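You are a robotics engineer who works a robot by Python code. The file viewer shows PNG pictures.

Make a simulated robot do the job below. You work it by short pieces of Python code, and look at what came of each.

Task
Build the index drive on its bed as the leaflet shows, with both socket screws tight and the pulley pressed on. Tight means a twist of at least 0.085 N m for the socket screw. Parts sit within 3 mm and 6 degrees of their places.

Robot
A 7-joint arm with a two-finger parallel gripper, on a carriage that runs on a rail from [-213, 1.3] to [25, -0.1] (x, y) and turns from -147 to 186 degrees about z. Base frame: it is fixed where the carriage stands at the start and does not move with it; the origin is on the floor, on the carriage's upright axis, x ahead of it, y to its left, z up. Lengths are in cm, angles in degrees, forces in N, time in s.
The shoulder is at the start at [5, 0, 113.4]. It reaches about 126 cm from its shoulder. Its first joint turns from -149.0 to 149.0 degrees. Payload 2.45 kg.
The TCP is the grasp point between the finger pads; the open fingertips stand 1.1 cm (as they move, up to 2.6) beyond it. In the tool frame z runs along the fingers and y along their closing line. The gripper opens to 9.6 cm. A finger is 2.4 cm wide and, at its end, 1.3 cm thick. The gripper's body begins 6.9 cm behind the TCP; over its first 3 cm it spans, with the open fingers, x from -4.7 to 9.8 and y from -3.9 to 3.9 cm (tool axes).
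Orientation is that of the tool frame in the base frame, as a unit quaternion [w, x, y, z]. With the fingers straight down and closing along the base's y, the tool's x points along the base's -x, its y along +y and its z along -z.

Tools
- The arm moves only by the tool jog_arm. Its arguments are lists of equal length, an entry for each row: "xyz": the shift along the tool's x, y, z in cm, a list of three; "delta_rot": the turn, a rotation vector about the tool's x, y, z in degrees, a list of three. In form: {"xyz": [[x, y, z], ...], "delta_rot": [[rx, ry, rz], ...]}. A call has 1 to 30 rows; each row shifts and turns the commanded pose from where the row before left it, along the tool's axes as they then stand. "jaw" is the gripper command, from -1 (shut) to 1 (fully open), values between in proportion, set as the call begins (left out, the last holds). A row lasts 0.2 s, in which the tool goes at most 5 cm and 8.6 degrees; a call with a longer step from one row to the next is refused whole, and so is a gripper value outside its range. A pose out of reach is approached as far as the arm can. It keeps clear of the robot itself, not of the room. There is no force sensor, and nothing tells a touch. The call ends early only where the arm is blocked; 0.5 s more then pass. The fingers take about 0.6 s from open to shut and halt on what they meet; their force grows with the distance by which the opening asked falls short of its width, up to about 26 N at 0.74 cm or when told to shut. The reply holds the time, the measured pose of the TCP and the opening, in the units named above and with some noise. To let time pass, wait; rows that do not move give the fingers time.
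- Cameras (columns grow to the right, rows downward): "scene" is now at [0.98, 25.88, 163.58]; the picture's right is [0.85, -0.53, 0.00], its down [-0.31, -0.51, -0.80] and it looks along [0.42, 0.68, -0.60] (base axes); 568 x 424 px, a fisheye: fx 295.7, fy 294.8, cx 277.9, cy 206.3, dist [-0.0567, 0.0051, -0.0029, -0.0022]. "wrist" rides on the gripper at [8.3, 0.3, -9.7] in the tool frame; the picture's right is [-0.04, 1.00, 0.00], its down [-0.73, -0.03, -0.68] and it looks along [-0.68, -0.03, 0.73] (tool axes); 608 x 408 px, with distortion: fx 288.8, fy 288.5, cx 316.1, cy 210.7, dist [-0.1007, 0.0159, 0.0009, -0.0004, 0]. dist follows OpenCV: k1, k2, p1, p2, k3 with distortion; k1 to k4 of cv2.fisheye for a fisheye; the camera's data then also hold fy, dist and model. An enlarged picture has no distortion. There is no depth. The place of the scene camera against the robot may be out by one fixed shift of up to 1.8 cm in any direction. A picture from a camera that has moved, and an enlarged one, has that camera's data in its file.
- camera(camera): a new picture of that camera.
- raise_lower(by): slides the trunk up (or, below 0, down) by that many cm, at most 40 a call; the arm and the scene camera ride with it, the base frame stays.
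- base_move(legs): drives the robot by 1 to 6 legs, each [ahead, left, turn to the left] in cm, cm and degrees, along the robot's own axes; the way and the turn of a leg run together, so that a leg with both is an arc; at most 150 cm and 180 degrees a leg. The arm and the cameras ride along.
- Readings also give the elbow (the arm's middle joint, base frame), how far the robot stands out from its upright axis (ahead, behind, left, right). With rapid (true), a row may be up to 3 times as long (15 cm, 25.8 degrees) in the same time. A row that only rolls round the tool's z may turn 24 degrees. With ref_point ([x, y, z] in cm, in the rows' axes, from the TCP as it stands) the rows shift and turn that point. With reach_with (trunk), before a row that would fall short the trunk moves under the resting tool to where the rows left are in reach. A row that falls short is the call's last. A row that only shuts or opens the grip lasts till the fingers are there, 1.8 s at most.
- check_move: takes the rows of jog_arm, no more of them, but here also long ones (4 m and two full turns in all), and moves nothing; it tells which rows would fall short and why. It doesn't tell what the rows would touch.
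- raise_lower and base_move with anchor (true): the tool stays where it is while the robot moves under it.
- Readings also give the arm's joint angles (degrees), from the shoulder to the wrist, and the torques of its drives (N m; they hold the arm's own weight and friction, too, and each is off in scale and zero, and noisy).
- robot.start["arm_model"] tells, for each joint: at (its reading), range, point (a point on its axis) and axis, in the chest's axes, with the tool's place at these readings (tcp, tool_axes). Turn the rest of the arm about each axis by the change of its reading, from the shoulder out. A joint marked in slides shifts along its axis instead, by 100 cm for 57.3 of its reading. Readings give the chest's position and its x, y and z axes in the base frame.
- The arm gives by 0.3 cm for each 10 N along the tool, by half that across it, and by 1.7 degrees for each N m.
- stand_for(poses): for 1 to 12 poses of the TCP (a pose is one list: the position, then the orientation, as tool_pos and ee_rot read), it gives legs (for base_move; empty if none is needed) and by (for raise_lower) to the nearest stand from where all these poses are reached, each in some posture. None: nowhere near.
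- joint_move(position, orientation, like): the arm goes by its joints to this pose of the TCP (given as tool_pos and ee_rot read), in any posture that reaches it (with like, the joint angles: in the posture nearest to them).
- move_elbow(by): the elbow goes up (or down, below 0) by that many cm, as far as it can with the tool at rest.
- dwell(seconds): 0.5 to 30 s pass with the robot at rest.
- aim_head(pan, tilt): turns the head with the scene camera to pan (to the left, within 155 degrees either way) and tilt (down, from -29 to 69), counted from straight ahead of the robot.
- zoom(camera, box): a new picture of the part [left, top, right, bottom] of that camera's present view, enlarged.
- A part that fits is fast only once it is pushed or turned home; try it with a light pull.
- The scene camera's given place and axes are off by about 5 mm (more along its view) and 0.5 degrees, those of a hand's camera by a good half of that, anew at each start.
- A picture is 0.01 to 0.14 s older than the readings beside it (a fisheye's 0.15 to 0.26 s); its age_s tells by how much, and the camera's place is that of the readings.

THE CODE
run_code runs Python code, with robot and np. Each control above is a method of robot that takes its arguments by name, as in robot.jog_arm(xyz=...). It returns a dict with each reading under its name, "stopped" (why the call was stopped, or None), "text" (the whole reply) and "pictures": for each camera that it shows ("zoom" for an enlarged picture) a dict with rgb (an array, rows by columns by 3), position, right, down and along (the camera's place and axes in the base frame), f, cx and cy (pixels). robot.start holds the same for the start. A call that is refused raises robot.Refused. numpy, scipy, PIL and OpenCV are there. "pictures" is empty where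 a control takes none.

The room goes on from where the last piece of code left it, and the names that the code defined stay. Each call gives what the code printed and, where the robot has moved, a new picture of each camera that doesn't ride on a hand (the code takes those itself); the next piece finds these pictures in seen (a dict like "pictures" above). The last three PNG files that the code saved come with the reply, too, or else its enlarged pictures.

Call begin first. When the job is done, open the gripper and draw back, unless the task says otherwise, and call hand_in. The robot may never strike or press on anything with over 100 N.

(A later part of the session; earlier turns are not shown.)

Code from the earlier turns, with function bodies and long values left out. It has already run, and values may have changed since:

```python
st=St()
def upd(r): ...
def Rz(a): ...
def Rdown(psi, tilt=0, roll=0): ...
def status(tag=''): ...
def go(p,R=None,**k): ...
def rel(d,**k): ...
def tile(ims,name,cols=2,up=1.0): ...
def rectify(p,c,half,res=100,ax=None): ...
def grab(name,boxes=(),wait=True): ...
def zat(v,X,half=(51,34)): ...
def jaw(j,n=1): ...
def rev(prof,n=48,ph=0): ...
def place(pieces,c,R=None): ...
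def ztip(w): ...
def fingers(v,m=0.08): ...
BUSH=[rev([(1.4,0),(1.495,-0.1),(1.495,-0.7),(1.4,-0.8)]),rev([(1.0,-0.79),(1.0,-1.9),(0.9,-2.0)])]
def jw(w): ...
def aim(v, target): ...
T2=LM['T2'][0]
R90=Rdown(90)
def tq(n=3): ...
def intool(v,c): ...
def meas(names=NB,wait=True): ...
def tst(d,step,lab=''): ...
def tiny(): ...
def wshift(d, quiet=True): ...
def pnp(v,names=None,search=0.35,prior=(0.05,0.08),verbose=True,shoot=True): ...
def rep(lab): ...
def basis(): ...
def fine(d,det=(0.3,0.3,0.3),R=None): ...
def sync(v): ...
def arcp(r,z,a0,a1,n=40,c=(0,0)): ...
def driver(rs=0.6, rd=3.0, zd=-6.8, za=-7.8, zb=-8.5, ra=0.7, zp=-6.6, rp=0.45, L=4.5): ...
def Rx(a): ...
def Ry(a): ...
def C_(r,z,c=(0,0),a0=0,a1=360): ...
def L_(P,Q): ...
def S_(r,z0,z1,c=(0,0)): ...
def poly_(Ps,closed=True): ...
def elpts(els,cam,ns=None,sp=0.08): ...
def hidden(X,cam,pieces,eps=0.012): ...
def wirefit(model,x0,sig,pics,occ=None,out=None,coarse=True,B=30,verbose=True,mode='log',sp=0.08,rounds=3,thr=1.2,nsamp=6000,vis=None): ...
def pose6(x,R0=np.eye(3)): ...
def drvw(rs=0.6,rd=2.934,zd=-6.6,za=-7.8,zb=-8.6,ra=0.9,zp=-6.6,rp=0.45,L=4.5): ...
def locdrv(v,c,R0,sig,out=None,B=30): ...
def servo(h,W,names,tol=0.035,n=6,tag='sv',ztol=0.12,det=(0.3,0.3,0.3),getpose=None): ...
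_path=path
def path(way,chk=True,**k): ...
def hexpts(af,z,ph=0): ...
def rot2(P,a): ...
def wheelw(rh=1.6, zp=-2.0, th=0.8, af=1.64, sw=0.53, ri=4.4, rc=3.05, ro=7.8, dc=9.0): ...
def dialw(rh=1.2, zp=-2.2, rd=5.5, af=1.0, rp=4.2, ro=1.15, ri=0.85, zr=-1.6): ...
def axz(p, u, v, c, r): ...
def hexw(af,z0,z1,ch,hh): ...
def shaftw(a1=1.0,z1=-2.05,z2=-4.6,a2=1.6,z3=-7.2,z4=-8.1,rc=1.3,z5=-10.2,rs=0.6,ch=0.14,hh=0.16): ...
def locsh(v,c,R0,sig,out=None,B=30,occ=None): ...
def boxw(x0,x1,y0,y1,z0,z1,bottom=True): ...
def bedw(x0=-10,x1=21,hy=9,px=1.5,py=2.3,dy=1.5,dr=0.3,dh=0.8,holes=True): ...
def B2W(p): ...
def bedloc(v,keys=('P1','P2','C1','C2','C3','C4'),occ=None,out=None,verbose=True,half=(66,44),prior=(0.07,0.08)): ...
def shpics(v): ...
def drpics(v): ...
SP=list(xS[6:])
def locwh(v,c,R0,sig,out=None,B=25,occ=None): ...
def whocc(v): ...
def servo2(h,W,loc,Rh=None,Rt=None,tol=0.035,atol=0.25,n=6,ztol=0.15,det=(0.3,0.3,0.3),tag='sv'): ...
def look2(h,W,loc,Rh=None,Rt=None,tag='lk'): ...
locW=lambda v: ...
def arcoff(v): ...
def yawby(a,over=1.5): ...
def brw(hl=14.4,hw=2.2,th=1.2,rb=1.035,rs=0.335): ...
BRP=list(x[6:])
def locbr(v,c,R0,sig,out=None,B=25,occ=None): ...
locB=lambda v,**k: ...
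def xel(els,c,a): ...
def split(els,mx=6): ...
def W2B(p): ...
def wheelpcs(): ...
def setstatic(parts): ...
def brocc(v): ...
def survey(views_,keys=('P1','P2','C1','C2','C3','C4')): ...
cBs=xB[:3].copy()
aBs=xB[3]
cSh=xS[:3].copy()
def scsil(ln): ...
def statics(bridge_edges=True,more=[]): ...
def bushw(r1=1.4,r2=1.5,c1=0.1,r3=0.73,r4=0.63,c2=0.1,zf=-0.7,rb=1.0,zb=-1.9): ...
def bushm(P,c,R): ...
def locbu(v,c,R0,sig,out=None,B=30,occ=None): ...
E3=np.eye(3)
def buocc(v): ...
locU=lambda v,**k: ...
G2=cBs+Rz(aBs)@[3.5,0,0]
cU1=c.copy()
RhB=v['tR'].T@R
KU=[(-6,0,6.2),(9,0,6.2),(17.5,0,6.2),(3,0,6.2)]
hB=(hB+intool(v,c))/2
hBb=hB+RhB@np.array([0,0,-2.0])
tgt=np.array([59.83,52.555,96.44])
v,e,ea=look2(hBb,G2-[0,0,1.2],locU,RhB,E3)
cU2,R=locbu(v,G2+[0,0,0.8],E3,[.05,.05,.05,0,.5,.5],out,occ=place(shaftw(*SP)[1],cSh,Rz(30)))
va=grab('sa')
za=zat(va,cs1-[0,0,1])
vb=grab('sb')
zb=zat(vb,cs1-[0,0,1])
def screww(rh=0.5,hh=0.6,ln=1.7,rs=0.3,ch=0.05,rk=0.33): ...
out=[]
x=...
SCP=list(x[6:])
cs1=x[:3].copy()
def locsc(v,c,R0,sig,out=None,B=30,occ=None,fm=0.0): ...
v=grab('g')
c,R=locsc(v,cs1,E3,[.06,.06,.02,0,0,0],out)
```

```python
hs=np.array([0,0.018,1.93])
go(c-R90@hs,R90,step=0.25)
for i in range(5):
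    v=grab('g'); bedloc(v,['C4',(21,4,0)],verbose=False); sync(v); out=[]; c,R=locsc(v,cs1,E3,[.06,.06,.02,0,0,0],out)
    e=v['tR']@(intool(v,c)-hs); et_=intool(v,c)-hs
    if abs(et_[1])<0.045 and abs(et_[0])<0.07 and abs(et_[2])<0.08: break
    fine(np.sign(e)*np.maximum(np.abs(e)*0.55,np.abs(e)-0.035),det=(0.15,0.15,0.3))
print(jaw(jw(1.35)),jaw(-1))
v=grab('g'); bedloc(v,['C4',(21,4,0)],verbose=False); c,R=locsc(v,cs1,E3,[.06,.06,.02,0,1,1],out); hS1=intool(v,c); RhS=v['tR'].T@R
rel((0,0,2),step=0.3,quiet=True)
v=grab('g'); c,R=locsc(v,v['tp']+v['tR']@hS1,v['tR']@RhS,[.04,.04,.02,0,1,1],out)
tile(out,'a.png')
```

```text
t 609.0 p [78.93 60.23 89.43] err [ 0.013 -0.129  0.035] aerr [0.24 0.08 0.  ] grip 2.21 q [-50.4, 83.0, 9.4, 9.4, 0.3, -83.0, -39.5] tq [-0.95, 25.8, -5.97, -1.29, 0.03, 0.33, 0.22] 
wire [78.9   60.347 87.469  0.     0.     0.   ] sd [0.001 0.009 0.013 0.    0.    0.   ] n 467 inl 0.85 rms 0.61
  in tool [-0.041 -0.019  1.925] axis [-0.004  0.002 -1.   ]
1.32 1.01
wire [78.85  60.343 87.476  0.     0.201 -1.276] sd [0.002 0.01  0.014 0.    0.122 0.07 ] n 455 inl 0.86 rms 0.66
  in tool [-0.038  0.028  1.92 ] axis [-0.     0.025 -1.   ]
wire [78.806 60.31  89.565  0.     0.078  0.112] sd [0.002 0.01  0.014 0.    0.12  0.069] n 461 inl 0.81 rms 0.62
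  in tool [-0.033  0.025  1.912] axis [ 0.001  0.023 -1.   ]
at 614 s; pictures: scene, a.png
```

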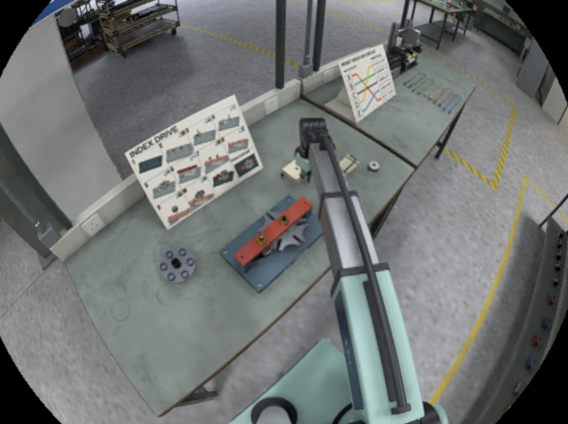

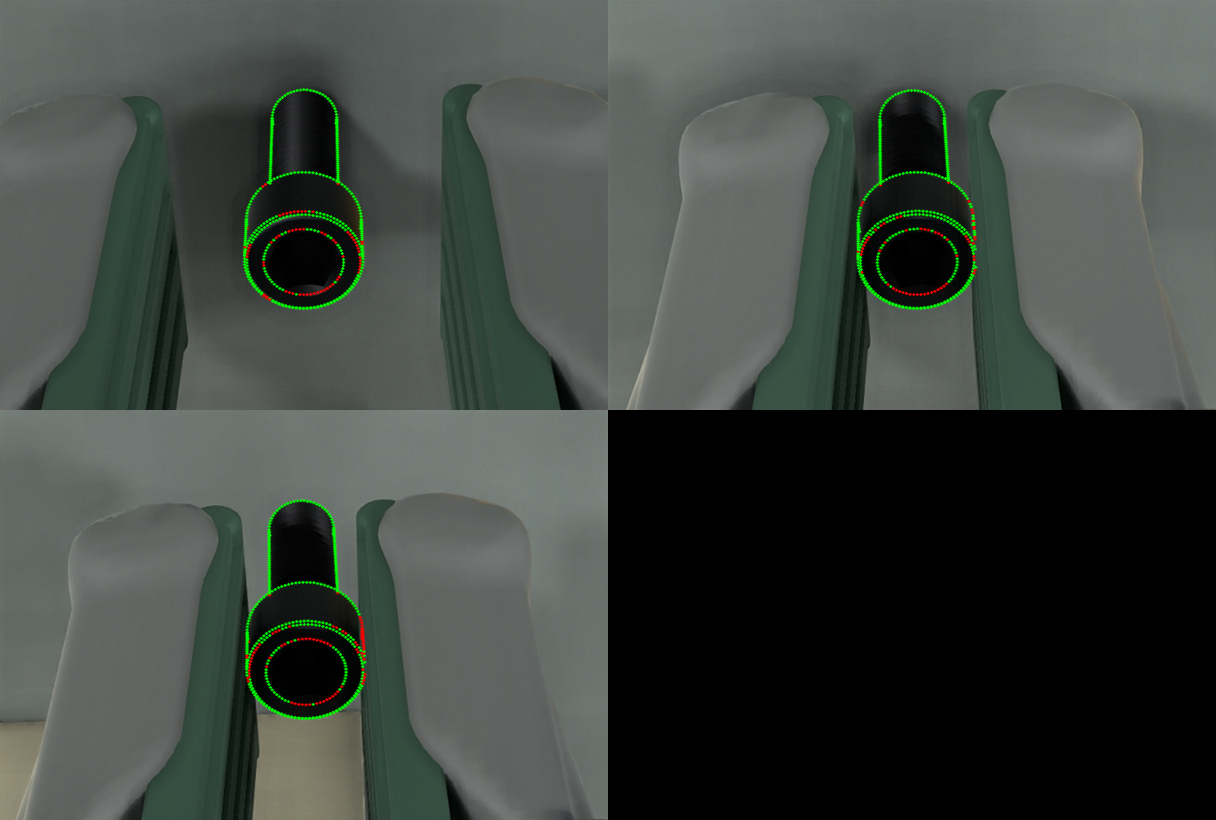

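```python
hS1=(hS1+intool(v,c))/2; RhS=v['tR'].T@R; hTip=hS1+RhS@np.array([0,0,-2.4]); sync(v)
GS2=cBs+Rz(aBs)@[13,0,0]; GS1=cBs+Rz(aBs)@[-13,0,0]
Rw=Rz(90)@RhS.T
rel((0,0,9),step=2,quiet=True)
path([(GS2+[0,0,3]-Rw@hTip,Rw),(GS2+[0,0,0.8]-Rw@hTip,Rw)],step=1.5)
def scocc(v): return place([rev([(0.6,0.1),(0.6,-0.7),(0.38,-2.45)],16)],v['tp']+v['tR']@hS1,v['tR']@RhS)
KS=[(18.5,-0.8,6.2),(9,0,6.2),(15,-8,0),(12,8,0),(2,0,6.2)]
locS=lambda v,**k: bedloc(v,keys=KS,occ=scocc,**{'verbose':False,'half':(56,40),**k})
v=grab('g'); o2=[]; locS(v,out=o2,verbose=True); sync(v)
c,R=locsc(v,v['tp']+v['tR']@hS1,v['tR']@RhS,[.04,.04,.02,0,1,1],o2)
tile(o2+[v['full']],'a.png',cols=3,up=0.8)
```

```text
t 618.6 p [69.39 52.6  98.71] err [ 0.043  0.004 -0.074] aerr [ 0.05 -0.27  0.07] grip 1.01 q [-53.0, 89.7, 5.9, 5.9, -1.1, -90.5, -127.0] tq [-1.54, 21.28, -1.93, 0.75, -0.03, 0.36, 0.19] 
bedloc [(18.5, -0.8, 6.2), (9, 0, 6.2), (15, -8, 0), (12, 8, 0), (2, 0, 6.2)] vs read [-0.035  0.019 -0.106  0.013  0.057  0.114] vs cmd [-0.08  -0.021 -0.14 ] [ 0.03 -0.2   0.14] sd [0.003 0.004 0.006] inl 0.93
wire [69.233 52.501 96.73   0.     0.274 -0.304] sd [0.01  0.002 0.014 0.    0.067 0.127] n 449 inl 0.84 rms 0.59
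  in tool [-0.044  0.032  1.915] axis [-0.004  0.028 -1.   ]
at 619 s; pictures: scene, a.png
```

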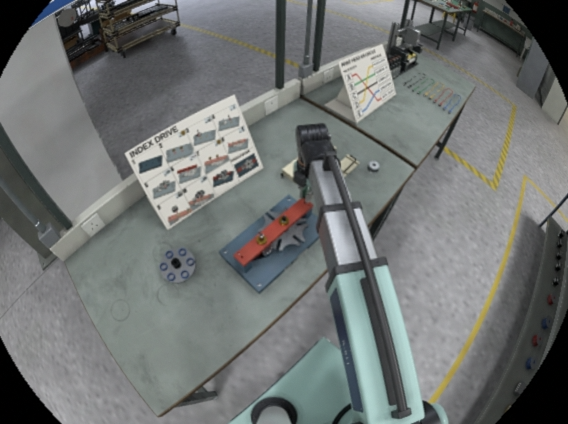

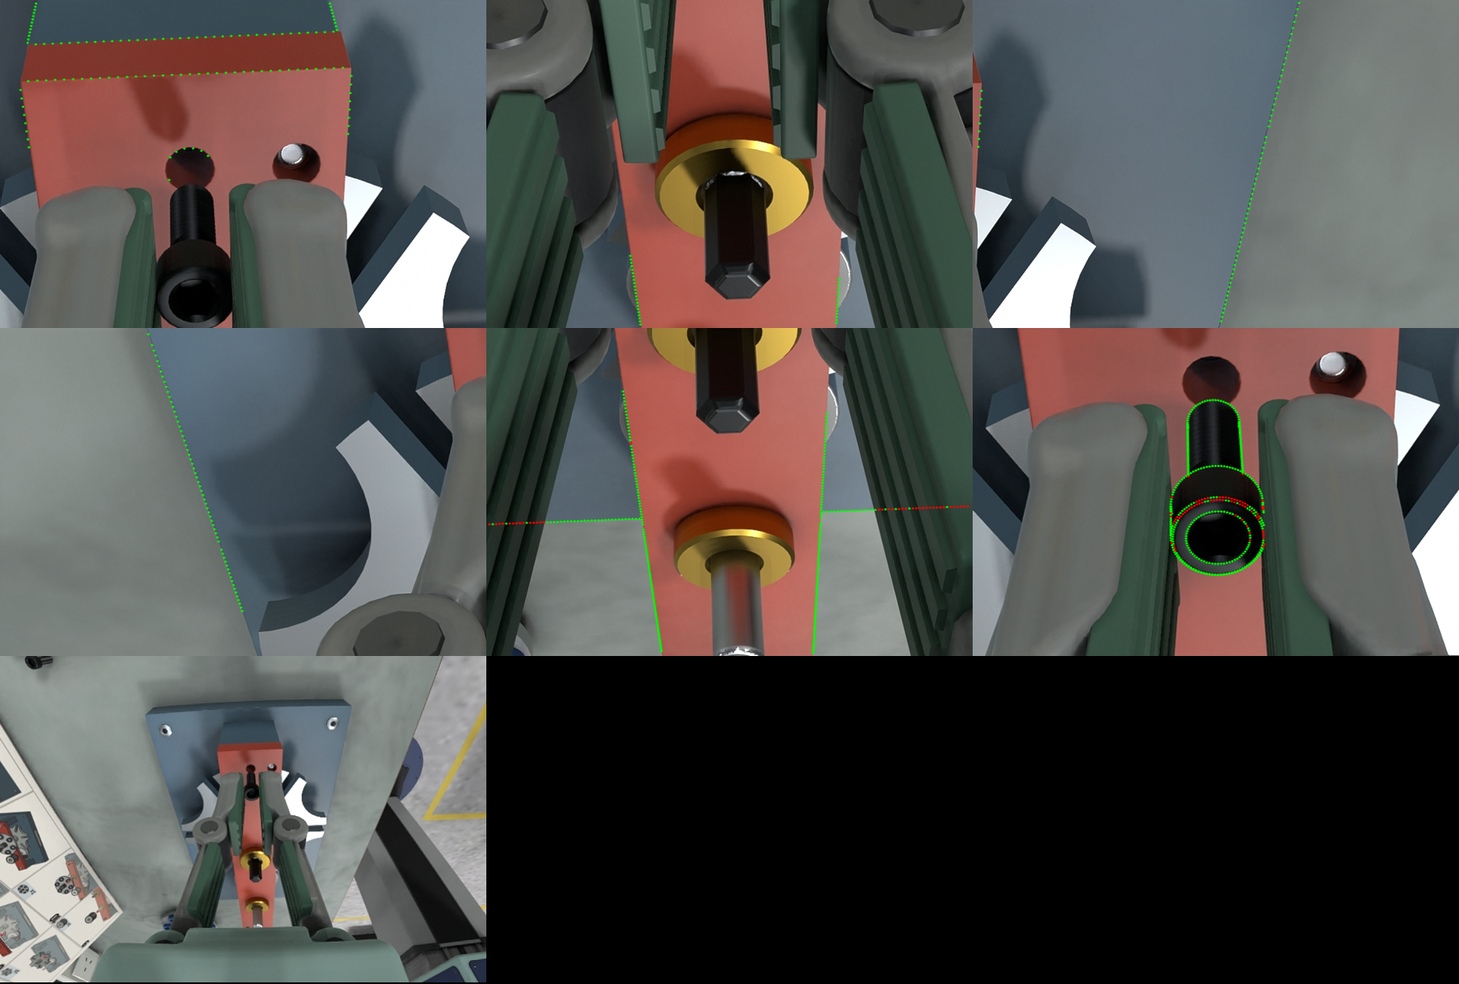

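```python
tip2=intool(v,c)+v['tR'].T@R@np.array([0,0,-2.4]); print(hTip,tip2); hTip=(hTip+tip2)/2; hS1=(hS1+intool(v,c))/2
KS=[(19,0,6.0),'C2','C4']
tgt=GS2+[-0.008,0.01,0]
v,e,ea=servo2(hTip,tgt+[0,0,0.3],locS,RhS,Rz(90),tol=0.03,atol=(0.6,0.6,5),det=(0.25,0.25,0.3))
z0=zat(v,GS2+[0,0,0.5]); print(tq())
rel((0,0,-0.75),step=0.1,quiet=True); print(tq()); v,e,ea=look2(hTip,GS2-[0,0,1.2],locS,RhS,Rz(90))
out=[]; c,R=locsc(v,v['tp']+v['tR']@hS1,v['tR']@RhS,[.04,.04,.02,0,1.5,1.5],out,occ=place(brw(*BRP)[1],cBs,Rz(aBs)))
tile([z0]+out,'a.png',up=1.2)
```

```text
[-0.039 -0.028  4.315] [-0.035 -0.034  4.315]
 servo err [ 0.036  0.022 -0.404] ang [-0.1   0.34 -0.12] sd [0.006 0.005 0.007]
 servo err [ 0.019 -0.008  0.036] ang [ 0.3   0.08 -0.14] sd [0.006 0.005 0.006]
[-1.573 21.93  -2.253  0.923  0.01   0.157  0.207]
[-0.987 21.727 -2.667  0.727  0.03   0.183  0.217]
 target - part [-0.014  0.035 -0.732] ang [ 0.32  0.08 -0.15] actual-cmd [ 0.041 -0.051  0.018] tq [-1.47, 21.69, -2.49, 0.57, 0.0, 0.14, 0.08] grip 1.01
wire [69.307 52.498 95.605  0.     0.202 -2.343] sd [0.01  0.002 0.015 0.    0.1   0.31 ] n 400 inl 0.87 rms 0.65
  in tool [-0.052  0.03   1.912] axis [-0.04   0.026 -0.999]
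at 628 s; pictures: scene, a.png
```

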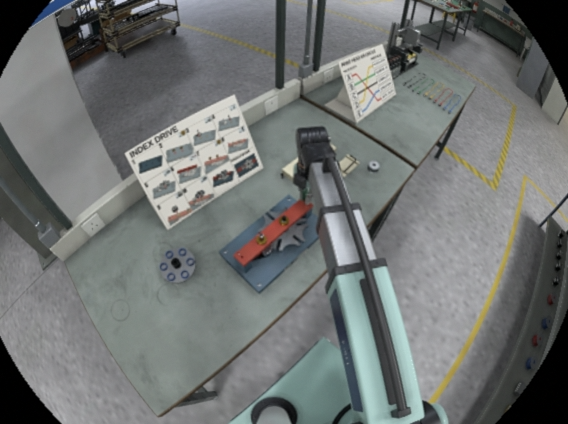

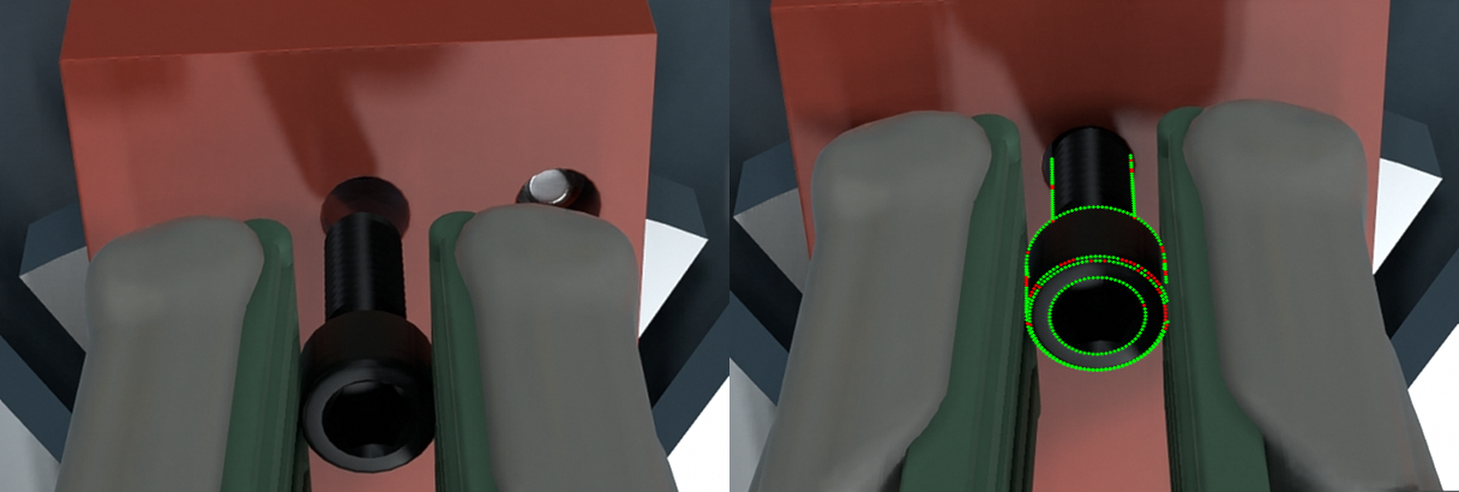

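```python
rel((0,0,-0.6),step=0.1,quiet=True); print(tq()); v,e,ea=look2(hTip,GS2-[0,0,1.2],locS,RhS,Rz(90))
rel((0,0,-0.3),step=0.1,quiet=True); print(tq()); v,e,ea=look2(hTip,GS2-[0,0,1.2],locS,RhS,Rz(90))
brocc_=place(brw(*BRP)[1],cBs,Rz(aBs))
out=[]; c,R=locsc(v,v['tp']+v['tR']@hS1,v['tR']@RhS,[.04,.04,.02,0,0,1],out,occ=brocc_); print(c-GS2,c-T2)
tile(out,'a.png',up=1.2,cols=1)
```

```text
[-1.06  21.797 -3.02   0.033  0.047  0.17   0.23 ]
 target - part [-0.036  0.034 -0.227] ang [ 0.23  0.04 -0.13] actual-cmd [ 0.066 -0.057  0.113] tq [-1.61, 22.02, -2.53, 0.39, -0.06, 0.24, 0.29] grip 1.01
[-0.49  20.503 -3.747 -0.363 -0.293  0.007  0.2  ]
 target - part [ 0.026 -0.016  0.109] ang [ 0.25  0.06 -0.17] actual-cmd [ 0.002 -0.005  0.078] tq [-1.04, 20.85, -3.32, -0.38, -0.3, 0.11, 0.24] grip 1.01
wire [69.272 52.55  94.762  0.     0.    -1.637] sd [0.01  0.001 0.015 0.    0.    0.324] n 348 inl 0.83 rms 0.66
  in tool [-0.047  0.026  1.915] axis [-0.027  0.023 -0.999]
[-0.042  0.024  1.092] [-0.013 -0.01   2.308]
at 634 s; pictures: scene, a.png
```

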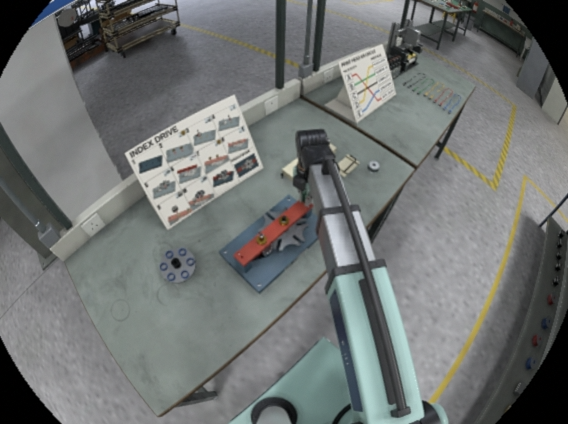

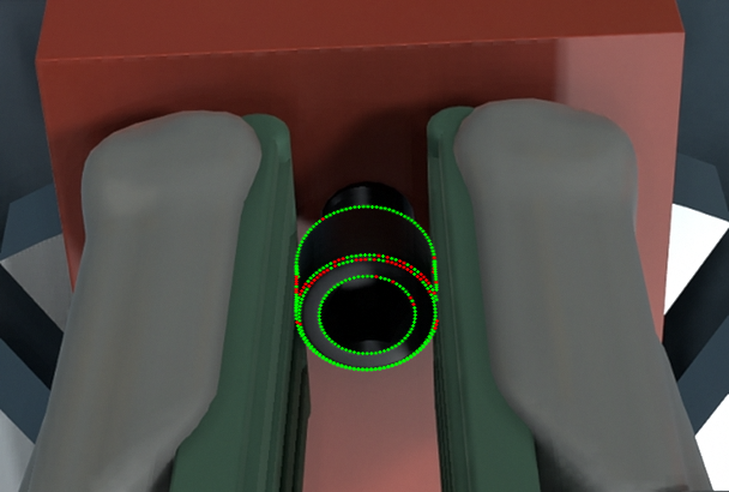

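```python
def turn(center,ang,dz=0.0,step=8.0,quiet=True,jaw=None):
    # turn the hand by ang (deg, + = counter-clockwise from above) about the vertical through center
    n=int(np.ceil(abs(ang)/step)); c0=np.array([center[0],center[1],0]); p0=st.cp.copy(); R0=st.cR.copy()
    way=[(c0+Rz(ang*(i+1)/n)@(p0-c0)+[0,0,dz*(i+1)/n],Rz(ang*(i+1)/n)@R0) for i in range(n)]
    q7=st.last['joint angles'][6]-ang
    assert abs(q7)<170,q7
    r=_path(way,astep=8.5,quiet=quiet,jaw=jaw); return r
def psi(): return np.degrees(np.arctan2(-st.R[1,0],-st.R[0,0]))
rel((0,0,-0.13),step=0.13,quiet=True); print(tq())
v,e,ea=look2(hTip,GS2-[0,0,1.2],locS,RhS,Rz(90))
cen=st.cp+st.cR@hS1
turn(cen,-140,-0.03); status(); print(tq(5))
turn(cen,-140,-0.03); status(); print(tq(5))
KS2=[(18.5,0,6.2),'C2','C4',(9,0,6.2),(15,9,0),(15,-9,0)]
locS=lambda v,**k: bedloc(v,keys=KS2,occ=scocc,**{'verbose':False,'half':(56,40),**k})
v=grab('g'); locS(v,verbose=True); out=[]
c,R=locsc(v,v['tp']+v['tR']@hS1,E3,[.06,.06,.02,0,0,0],out,occ=brocc_); print(c-GS2,c-T2)
tile(out+[v['full']],'a.png')
```

```text
[ 0.63  18.23  -4.127 -0.643 -0.57  -0.023  0.177]
 target - part [ 0.027 -0.018  0.109] ang [ 0.2   0.03 -0.18] actual-cmd [ 0.004 -0.007  0.207] tq [1.08, 18.71, -4.12, -0.44, -0.55, 0.04, 0.19] grip 1.01
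 t 640.7 p [69.26 52.51 96.74] err [-0.045  0.046  0.302] aerr [0.25 0.08 0.06] grip 1.01 q [-52.0, 87.9, 5.8, 5.8, 1.9, -87.7, 11.9] tq [2.04, 19.53, -4.54, -0.21, -0.79, 0.16, 0.16] 
[ 1.668 19.664 -4.408 -0.412 -0.846  0.046  0.264]
 t 647.5 p [69.3  52.62 96.66] err [0.098 0.021 0.252] aerr [ 0.47 -0.04 -0.04] grip 1.01 q [-53.1, 87.9, 5.7, 5.7, -1.1, -86.7, 153.2] tq [-1.3, 21.42, -5.87, -2.35, 0.16, -0.27, 0.2] 
[-1.61  20.32  -5.856 -2.414  0.178 -0.34   0.234]
bedloc [(18.5, 0, 6.2), 'C2', (9, 0, 6.2), (15, -9, 0)] vs read [-0.006  0.026 -0.01   0.035 -0.027  0.061] vs cmd [0.012 0.013 0.249] [ 0.59 -0.12 -0.04] sd [0.005 0.007 0.014] inl 0.98
wire [69.29  52.595 94.741  0.     0.     0.   ] sd [0.002 0.01  0.015 0.    0.    0.   ] n 356 inl 0.80 rms 0.70
  in tool [-0.028  0.023  1.918] axis [ 0.013  0.028 -1.   ]
[-0.025  0.069  1.071] [0.004 0.035 2.287]
at 651 s; pictures: scene, a.png
```

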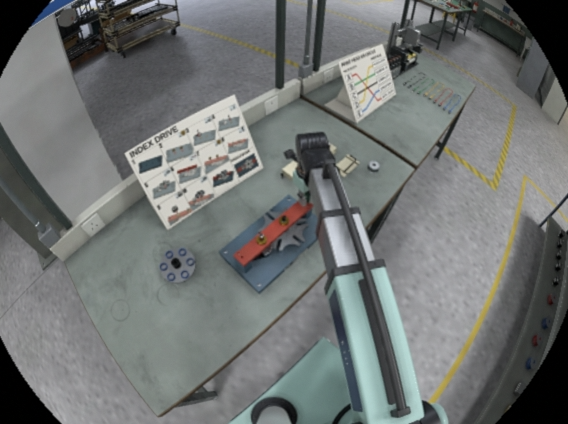

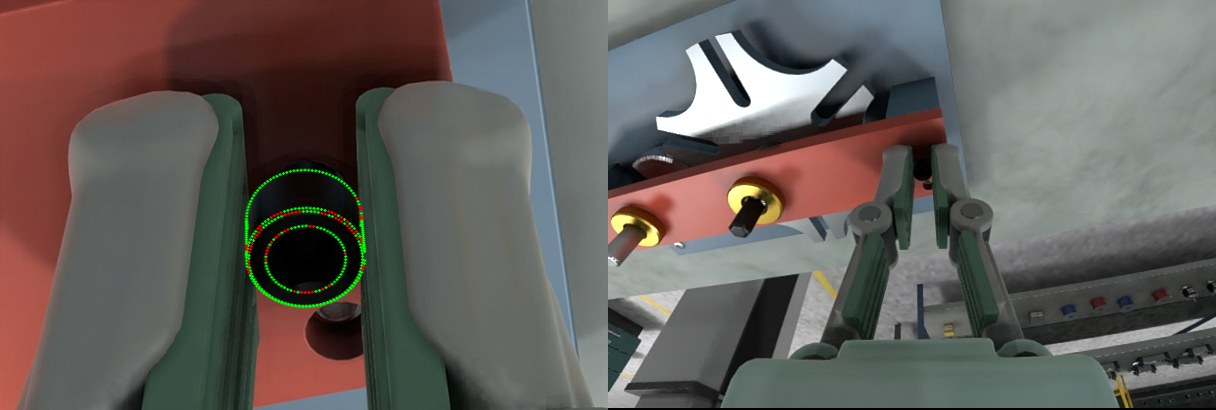

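```python
def spin_to(p,ps,step=22.0,quiet=True):
    # first make the hand upright at p, then roll it to azimuth ps (unwrapped by joint 7)
    q=st.last['joint angles']; cur=-(q[0]+q[6]); R0=st.cR; a0=np.degrees(np.arctan2(-R0[1,0],-R0[0,0])); cur=a0+360*np.round((cur-a0)/360)
    go(p,Rdown(cur),step=0.3,quiet=True)
    n=int(np.ceil(abs(ps-cur)/step))
    if n: _path([(p,Rdown(cur+(ps-cur)*(i+1)/n)) for i in range(n)],astep=23,quiet=quiet)
def locS_(v,**k): return bedloc(v,keys=KS2,occ=lambda v:place(screww(0.6,0.7,1.7,0.38)[1],st.head+[0,0,0.05]),**{'verbose':False,'half':(56,40),**k})
def head(v,T,out=None,sig=(.012,.012,.06)):
    c,R=locsc(v,(T[0],T[1],st.head[2]),E3,[*sig,0,0,0],out,occ=brocc_,B=20); st.head=c.copy(); print('  head above bridge %.3f'%(c[2]-93.66),'xy',(c-T)[:2]); return c
st.head=np.array([T2[0],T2[1],94.75])
rel((0,0,0.22),quiet=True); jaw(jw(2.4))
v=grab('g'); sync(v)
spin_to(np.array([T2[0],T2[1],94.75+1.98]),210); status()
KS2=[(19,0,6.0),'C2','C4',(21,-2,1)]
v=grab('g'); o2=[]; locS_(v,verbose=True,out=o2); sync(v); out=[]; c=head(v,T2,out)
tile(out+o2[:2]+[v['full']],'a.png')
```

```text
t 656.6 p [69.49 52.64 96.66] err [ 0.204  0.08  -0.07 ] aerr [ 0.06 -0.22  0.27] grip 2.41 q [-52.7, 88.0, 5.8, 5.8, -0.1, -87.9, -157.5] tq [-1.12, 21.67, -3.35, -0.51, -0.12, 0.34, 0.19] 
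bedloc [(19, 0, 6.0), 'C2', 'C4', (21, -2, 1)] vs read [-0.031 -0.006  0.045  0.097 -0.176  0.036] vs cmd [ 0.06   0.044 -0.009] [ 0.09 -0.28  0.18] sd [0.005 0.004 0.006] inl 1.00
wire [69.296 52.556 94.713  0.     0.     0.   ] sd [0.008 0.004 0.013 0.    0.    0.   ] n 358 inl 0.91 rms 0.62
  in tool [-0.077  0.015  2.008] axis [ 0.005  0.001 -1.   ]
  head above bridge 1.053 xy [ 0.011 -0.004]
at 657 s; pictures: scene, a.png
```

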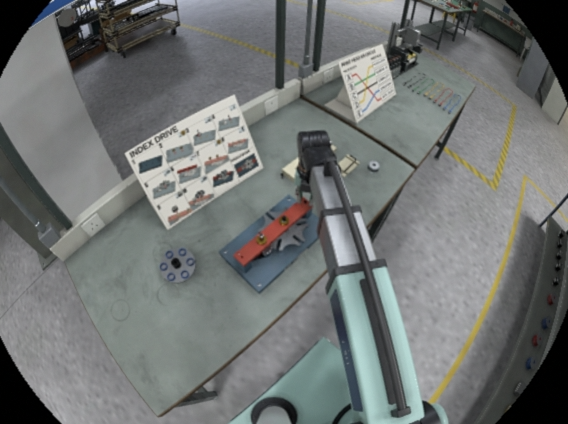

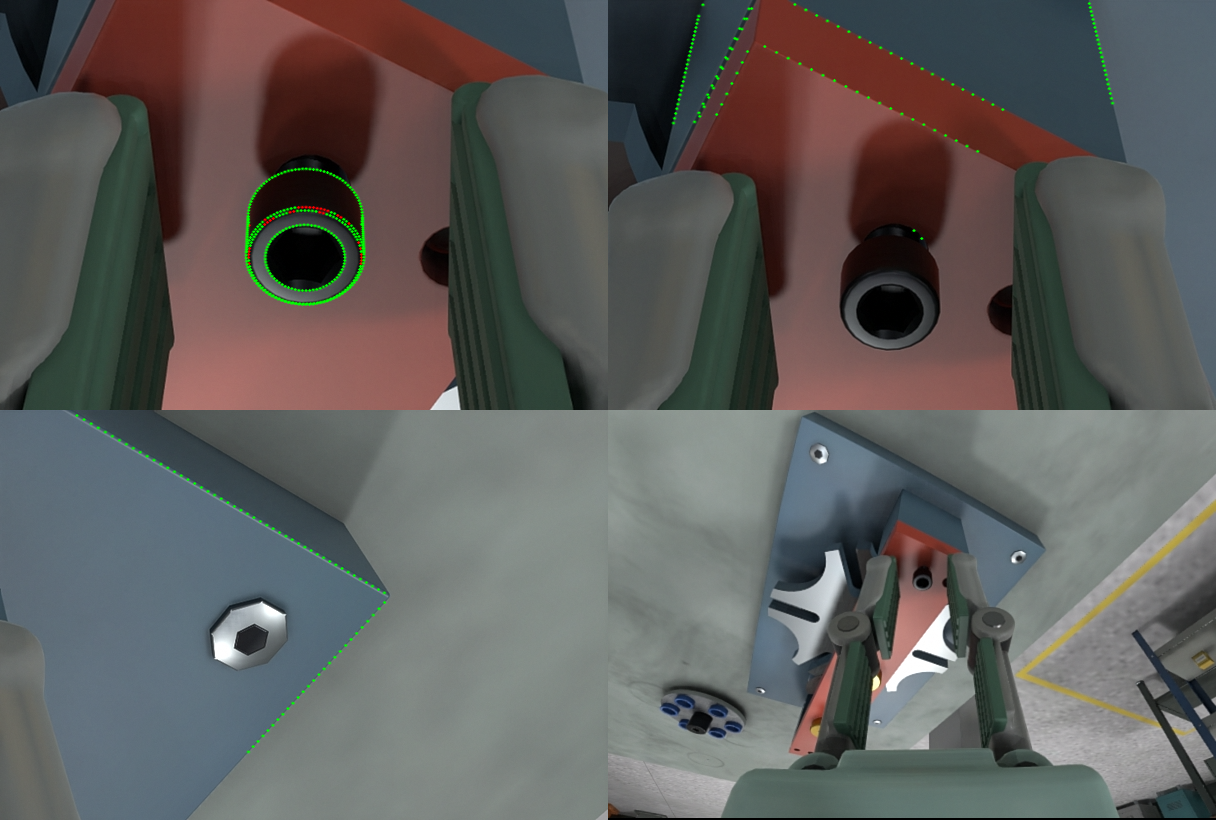

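```python
def regrip(T,ps=210,out=None,tipup=0.03):
    zt=lambda: max(st.head[2]-0.6+tipup,93.66+0.1)+2.56
    spin_to(np.array([T[0],T[1],zt()]),ps)
    for i in range(5):
        v=grab('g'); locS_(v); sync(v); c=head(v,T,out)
        e=np.array([c[0],c[1],zt()])-(v['tp']+v['tR']@np.array([0,0.02,2.0])*[1,1,0]); et_=v['tR'].T@e
        if abs(et_[1])<0.05 and abs(et_[0])<0.1 and -0.09<e[2]<0.06: break
        fine(np.sign(e)*np.maximum(np.abs(e)*0.55,np.abs(e)-0.035),det=(0.15,0.15,0.25))
    return v,c
def stroke(c,ang=-320,push=0.12,parts=2,nt=4):
    jaw(jw(1.35)); jaw(-1); rel((0,0,-push),quiet=True); t0=tq(nt)
    res=[t0[6]]
    for i in range(parts):
        turn(c,ang/parts,0.1*ang/parts/360); t=tq(nt); res.append(t[6]); print('   psi %.0f'%psi(),'err',st.p-st.cp,'tq',t,'grip',st.last['grip_width'])
    return res
def letgo(push=0.12):
    rel((0,0,push),quiet=True); jaw(jw(2.4)); v=grab('g'); sync(v)
print(stroke(c)); letgo(); out=[]
v,c=regrip(T2,out=out)
tile(out[-1:],'a.png',cols=1)
```

```text
psi 50 err [ 0.083 -0.094  0.193] tq [-0.547 22.345 -0.872  2.96  -0.135  0.717  0.217] grip 0.97
   psi -110 err [0.187 0.146 0.198] tq [-0.81  21.905 -3.373  0.607  0.068  0.277  0.25 ] grip 0.97
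[np.float64(0.24), np.float64(0.2175), np.float64(0.25)]
wire [69.296 52.554 94.619  0.     0.     0.   ] sd [0.008 0.004 0.014 0.    0.    0.   ] n 358 inl 0.90 rms 0.62
  in tool [0.045 0.033 2.161] axis [ 0.003 -0.003 -1.   ]
  head above bridge 0.959 xy [ 0.01  -0.006]
wire [69.294 52.551 94.619  0.     0.     0.   ] sd [0.008 0.004 0.013 0.    0.    0.   ] n 358 inl 0.87 rms 0.60
  in tool [0.039 0.028 1.967] axis [ 0.003 -0.003 -1.   ]
  head above bridge 0.959 xy [ 0.009 -0.009]
at 683 s; pictures: scene, a.png
```

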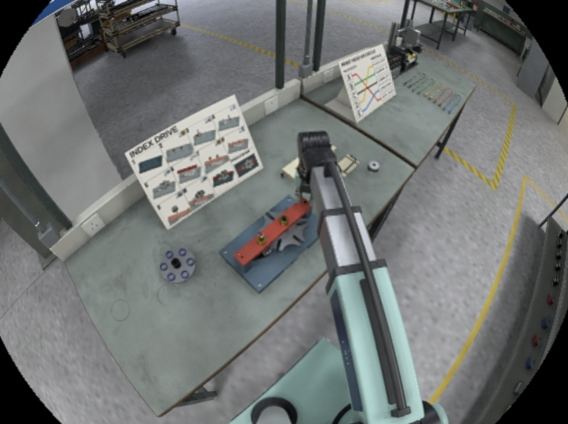

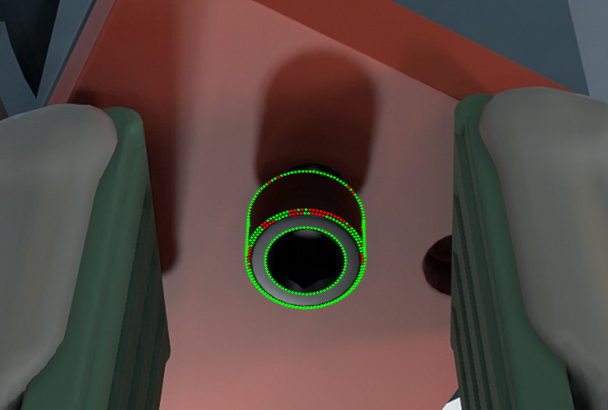

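```python
for k in range(3):
    print(np.round(stroke(c,nt=2),2)); letgo(); out=[]
    v,c=regrip(T2,out=out)
tile(out[-1:],'a.png',cols=1)
```

```text
psi 50 err [0.069 0.03  0.208] tq [-1.615 20.32  -0.305  3.305  0.06   0.855  0.225] grip 0.88
   psi -110 err [0.143 0.052 0.233] tq [-1.295 21.825 -3.7    0.225  0.075  0.25   0.21 ] grip 0.88
[0.26 0.22 0.21]
wire [69.3   52.552 94.533  0.     0.     0.   ] sd [0.008 0.004 0.013 0.    0.    0.   ] n 358 inl 0.88 rms 0.63
  in tool [-0.082 -0.088  2.003] axis [ 0.007  0.003 -1.   ]
  head above bridge 0.873 xy [ 0.014 -0.008]
wire [69.294 52.551 94.53   0.     0.     0.   ] sd [0.008 0.004 0.013 0.    0.    0.   ] n 358 inl 0.88 rms 0.59
  in tool [-0.018  0.037  1.993] axis [ 0.007  0.003 -1.   ]
  head above bridge 0.870 xy [ 0.009 -0.009]
   psi 50 err [-0.004 -0.101  0.181] tq [ 0.655 20.555 -1.265  1.71  -0.685  0.675  0.22 ] grip 0.86
   psi -110 err [0.054 0.111 0.106] tq [ 0.24  19.79  -5.295 -2.14  -0.25  -0.25   0.18 ] grip 0.86
[0.2  0.22 0.18]
wire [69.298 52.557 94.447  0.     0.     0.   ] sd [0.008 0.004 0.013 0.    0.    0.   ] n 358 inl 0.91 rms 0.63
  in tool [ 0.007 -0.064  2.103] axis [-0.     0.001 -1.   ]
  head above bridge 0.787 xy [ 0.013 -0.003]
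wire [69.295 52.555 94.441  0.     0.     0.   ] sd [0.008 0.004 0.013 0.    0.    0.   ] n 358 inl 0.87 rms 0.61
  in tool [ 0.007 -0.058  2.042] axis [-0.     0.001 -1.   ]
  head above bridge 0.781 xy [ 0.009 -0.005]
wire [69.295 52.554 94.448  0.     0.     0.   ] sd [0.008 0.004 0.013 0.    0.    0.   ] n 358 inl 0.88 rms 0.62
  in tool [-0.015 -0.042  1.96 ] axis [-0.     0.001 -1.   ]
  head above bridge 0.788 xy [ 0.009 -0.006]
wire [69.295 52.556 94.441  0.     0.     0.   ] sd [0.008 0.004 0.013 0.    0.    0.   ] n 358 inl 0.88 rms 0.61
  in tool [-0.01   0.046  2.062] axis [-0.     0.001 -1.   ]
  head above bridge 0.781 xy [ 0.009 -0.004]
   psi 50 err [0.005 0.073 0.171] tq [ 0.365 20.73  -2.275  1.22  -0.45   0.26   0.21 ] grip 0.89
   psi -110 err [ 0.177 -0.012  0.115] tq [-1.15  20.065 -2.825  0.11   0.045  0.185  0.27 ] grip 0.89
[0.34 0.21 0.27]
wire [69.298 52.559 94.366  0.     0.     0.   ] sd [0.008 0.004 0.013 0.    0.    0.   ] n 358 inl 0.91 rms 0.62
  in tool [0.06  0.069 2.054] axis [ 0.007  0.    -1.   ]
  head above bridge 0.706 xy [ 0.013 -0.001]
at 753 s; pictures: scene, a.png
```

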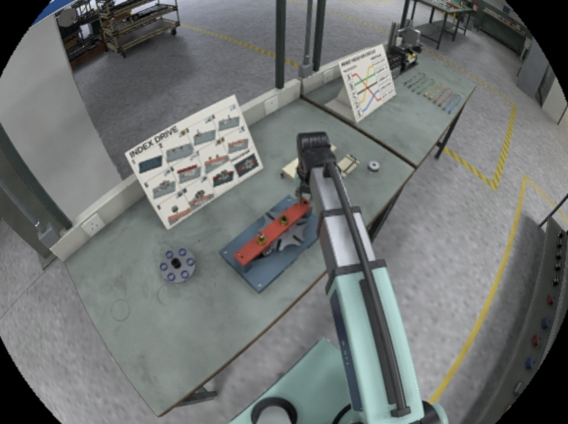

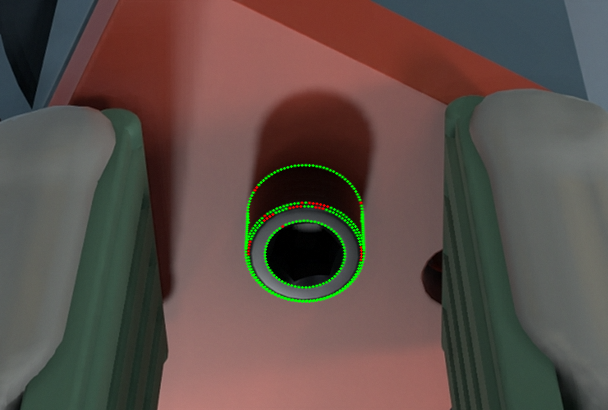

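```python
print(np.round(stroke(c,push=0.06,parts=4,nt=5),2)); letgo(0.06); out=[]
v,c=regrip(T2,out=out)
tile(out[-1:],'a.png',cols=1)
```

```text
psi 130 err [ 0.066 -0.     0.013] tq [-1.406 21.256 -0.384  3.382  0.024  0.902  0.2  ] grip 0.96
   psi 50 err [ 0.05  -0.     0.035] tq [ 0.53  22.932 -0.938  2.962 -0.552  0.744  0.18 ] grip 0.86
   psi -30 err [ 0.153 -0.031  0.117] tq [ 0.882 22.274 -2.752  1.328 -0.612  0.378  0.224] grip 0.89
   psi -110 err [ 0.073 -0.043  0.07 ] tq [-1.172 21.644 -3.084  0.25  -0.034  0.238  0.25 ] grip 0.89
[0.19 0.2  0.18 0.22 0.25]
wire [69.3   52.557 94.297  0.     0.     0.   ] sd [0.008 0.004 0.013 0.    0.    0.   ] n 358 inl 0.91 rms 0.60
  in tool [-0.023  0.001  2.037] axis [ 0.004  0.    -1.   ]
  head above bridge 0.637 xy [ 0.014 -0.003]
at 785 s; pictures: scene, a.png
```

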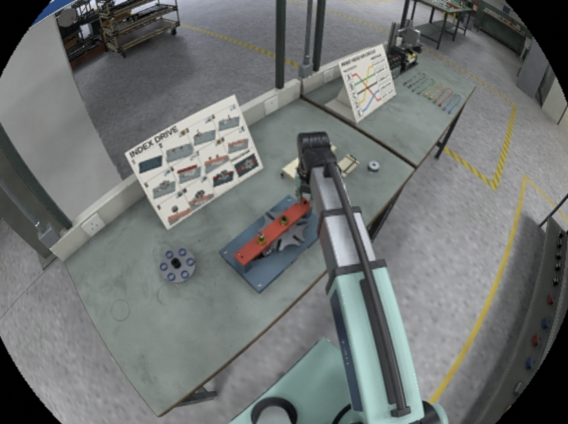

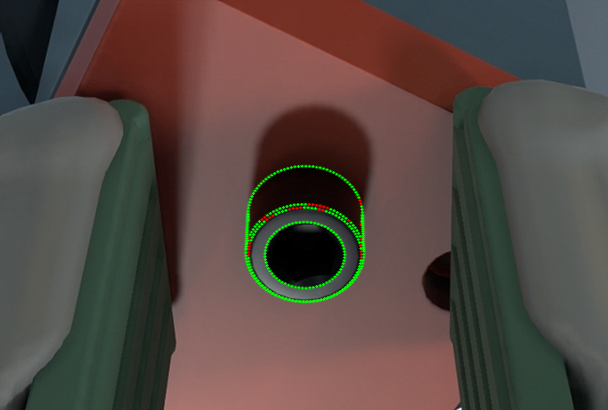

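```python
def sock(v,c,z=None,res=300,half=0.6):
    z=z or zat(v,c,(51,34)); r=rectify(z,c-[0,0,0.03],half,res).astype(np.float32)
    g=np.clip((r/70)**0.6,0,1)*255; return g.astype(np.uint8)
ims=[sock(v,c)]
base=tq(12)[6]; print('base',base)
jaw(jw(1.35)); jaw(-1); print('closed',tq(8))
for k in range(7):
    r=turn(c,-40,0,step=5); t1=r['joint torques'][6]; a=[upd(robot.dwell(seconds=0.5))['joint torques'][6] for i in range(8)]
    v=grab('g'); c2=v['tp']+v['tR']@np.array([-0.02,0.02,2.04]); ims.append(sock(v,c2))
    print('psi %.0f'%psi(),'reply',t1,'dwell',a,'mean %.3f'%np.mean(a),'grip',st.last['grip_width'],st.last['joint torques'])
tile(ims,'a.png',cols=4)
```

```text
base 0.19166666666666665
closed [-0.89  21.595 -3.783 -0.299 -0.099  0.181  0.188]
psi 170 reply 0.39 dwell [0.28, 0.22, 0.26, 0.2, 0.21, 0.27, 0.18, 0.36] mean 0.247 grip 0.88 [-0.64, 22.05, -2.79, 0.9, 0.01, 0.31, 0.37]
psi 130 reply 0.36 dwell [0.29, 0.3, 0.32, 0.1, 0.23, 0.22, 0.16, 0.11] mean 0.216 grip 1.0 [-1.88, 22.2, -1.14, 3.13, 0.07, 0.84, 0.18]
psi 90 reply 0.32 dwell [0.28, 0.22, 0.26, 0.15, 0.28, 0.18, 0.23, 0.37] mean 0.246 grip 0.95 [-1.26, 22.07, -3.33, -0.35, 0.11, 0.1, 0.29]
psi 50 reply 0.14 dwell [0.2, 0.02, 0.07, 0.12, 0.13, 0.19, 0.18, 0.08] mean 0.124 grip 0.88 [-1.42, 21.87, -3.49, 0.18, 0.22, 0.02, 0.18]
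psi 10 reply 0.29 dwell [0.22, 0.18, 0.28, 0.22, 0.22, 0.16, 0.17, 0.19] mean 0.205 grip 1.01 [-1.68, 21.22, -3.62, 0.03, 0.03, 0.19, 0.17]
psi -30 reply 0.36 dwell [0.43, 0.24, 0.31, 0.23, 0.17, 0.21, 0.2, 0.2] mean 0.249 grip 0.96 [-1.46, 21.95, -3.46, 0.74, 0.12, 0.28, 0.28]
psi -70 reply 0.21 dwell [0.19, 0.17, 0.18, 0.07, 0.24, 0.14, 0.19, 0.14] mean 0.165 grip 0.88 [-0.24, 22.12, -0.6, 2.74, -0.05, 0.79, 0.23]
at 844 s; pictures: scene, a.png
```

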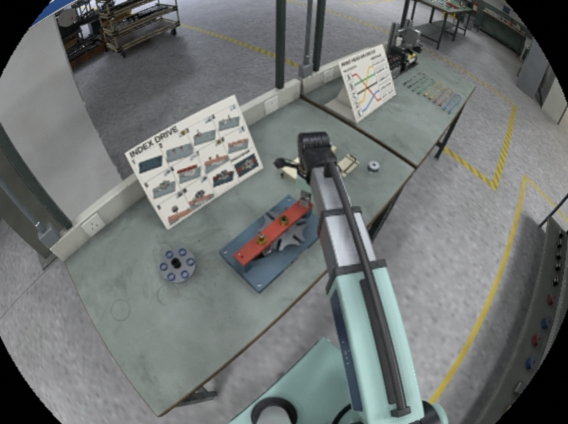

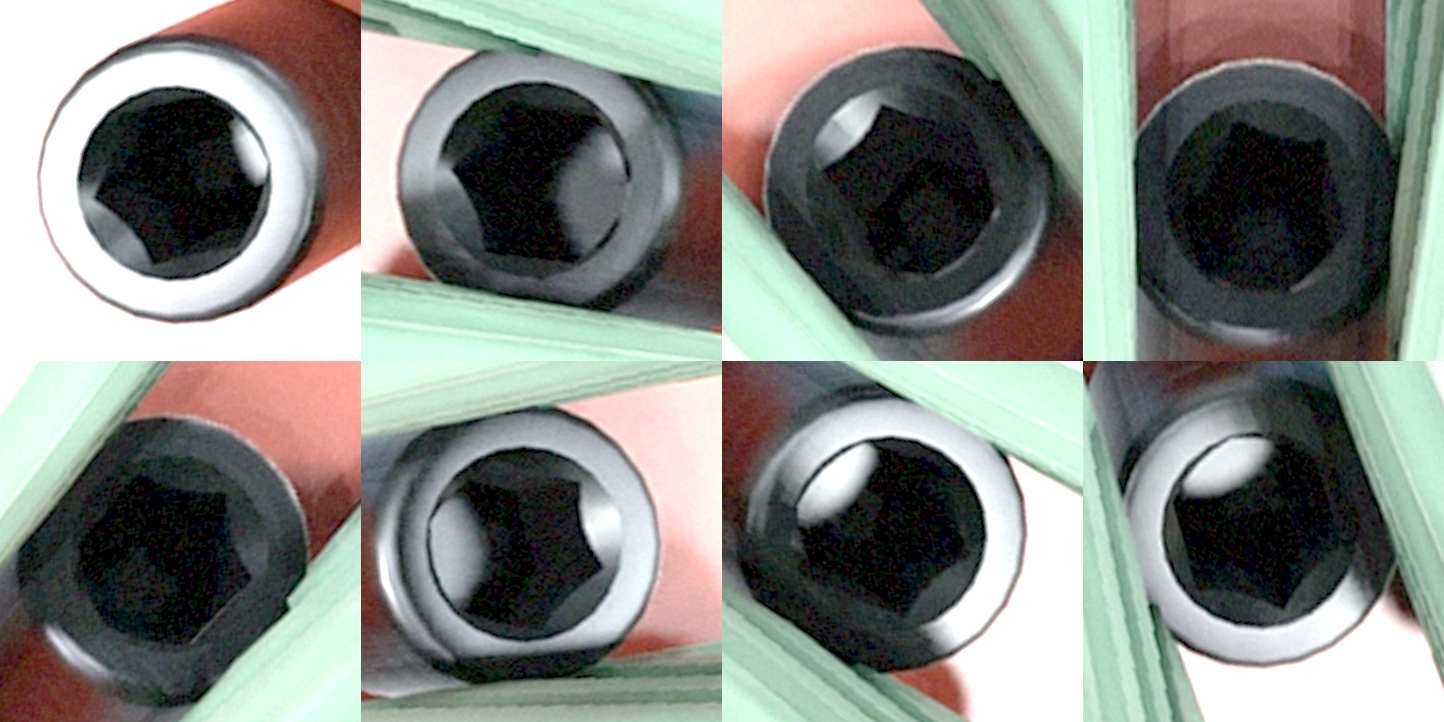

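```python
letgo(0.0); out=[]
v,c=regrip(T2,out=out); ims=[sock(v,c)]
def series(c,n,d=-5):
    a=[]
    for k in range(n):
        r=turn(c,d,0,step=5); a.append([psi(),r['joint torques'][6],r['grip_width'],r['time'],r['joint torques'][4],r['joint torques'][5]])
    return np.array(a)
A0=series(c,40); print('open: mean %.3f sd %.3f'%(A0[:,1].mean(),A0[:,1].std()),np.diff(A0[:,3]).mean())
v=grab('g'); sync(v); v,c=regrip(T2,out=out)
jaw(jw(1.35)); jaw(-1)
A1=series(c,62); print('shut: mean %.3f sd %.3f'%(A1[:,1].mean(),A1[:,1].std())); status()
letgo(0.0); v,c=regrip(T2,out=out); ims.append(sock(v,c))
import matplotlib; matplotlib.use('Agg'); import matplotlib.pyplot as plt
fig,ax=plt.subplots(2,1,figsize=(9,5)); ax[0].plot(A0[:,1],'.-'); ax[0].plot(A1[:,1],'.-'); ax[1].plot(A1[:,2],'.-'); ax[0].grid(); fig.savefig('b.png',dpi=90)
tile(ims,'a.png')
```

```text
wire [69.297 52.553 94.291  0.     0.     0.   ] sd [0.008 0.004 0.013 0.    0.    0.   ] n 358 inl 0.90 rms 0.62
  in tool [-0.031  0.013  2.016] axis [ 0.001 -0.    -1.   ]
  head above bridge 0.631 xy [ 0.012 -0.007]
open: mean 0.242 sd 0.072 0.6999999999999988
wire [69.295 52.554 94.283  0.     0.     0.   ] sd [0.008 0.004 0.013 0.    0.    0.   ] n 358 inl 0.90 rms 0.60
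  in tool [0.063 0.04  2.001] axis [-0.003 -0.    -1.   ]
  head above bridge 0.623 xy [ 0.01  -0.006]
shut: mean 0.338 sd 0.082
 t 926.1 p [69.36 52.54 96.41] err [0.113 0.037 0.125] aerr [-0.02 -0.04  0.11] grip 1.02 q [-52.8, 87.7, 5.8, 5.8, -0.2, -87.7, 152.6] tq [-1.6, 20.46, -3.58, 0.08, 0.14, 0.19, 0.31] 
wire [69.294 52.554 94.276  0.     0.     0.   ] sd [0.008 0.004 0.013 0.    0.    0.   ] n 357 inl 0.90 rms 0.60
  in tool [0.07  0.074 1.945] axis [-0.005 -0.004 -1.   ]
  head above bridge 0.616 xy [ 0.009 -0.006]
wire [69.299 52.55  94.29   0.     0.     0.   ] sd [0.008 0.004 0.013 0.    0.    0.   ] n 358 inl 0.90 rms 0.61
  in tool [0.033 0.015 1.972] axis [-0.005 -0.004 -1.   ]
  head above bridge 0.630 xy [ 0.013 -0.01 ]
Traceback (most recent call last):
  File "code95", line 14, in <module>
    import matplotlib; matplotlib.use('Agg'); import matplotlib.pyplot as plt
    ^^^^^^^^^^^^^^^^^
ModuleNotFoundError: No module named 'matplotlib'
at 934 s; pictures: scene, 2514_zoom.png, 2515_zoom.png, 2516_zoom.png
```

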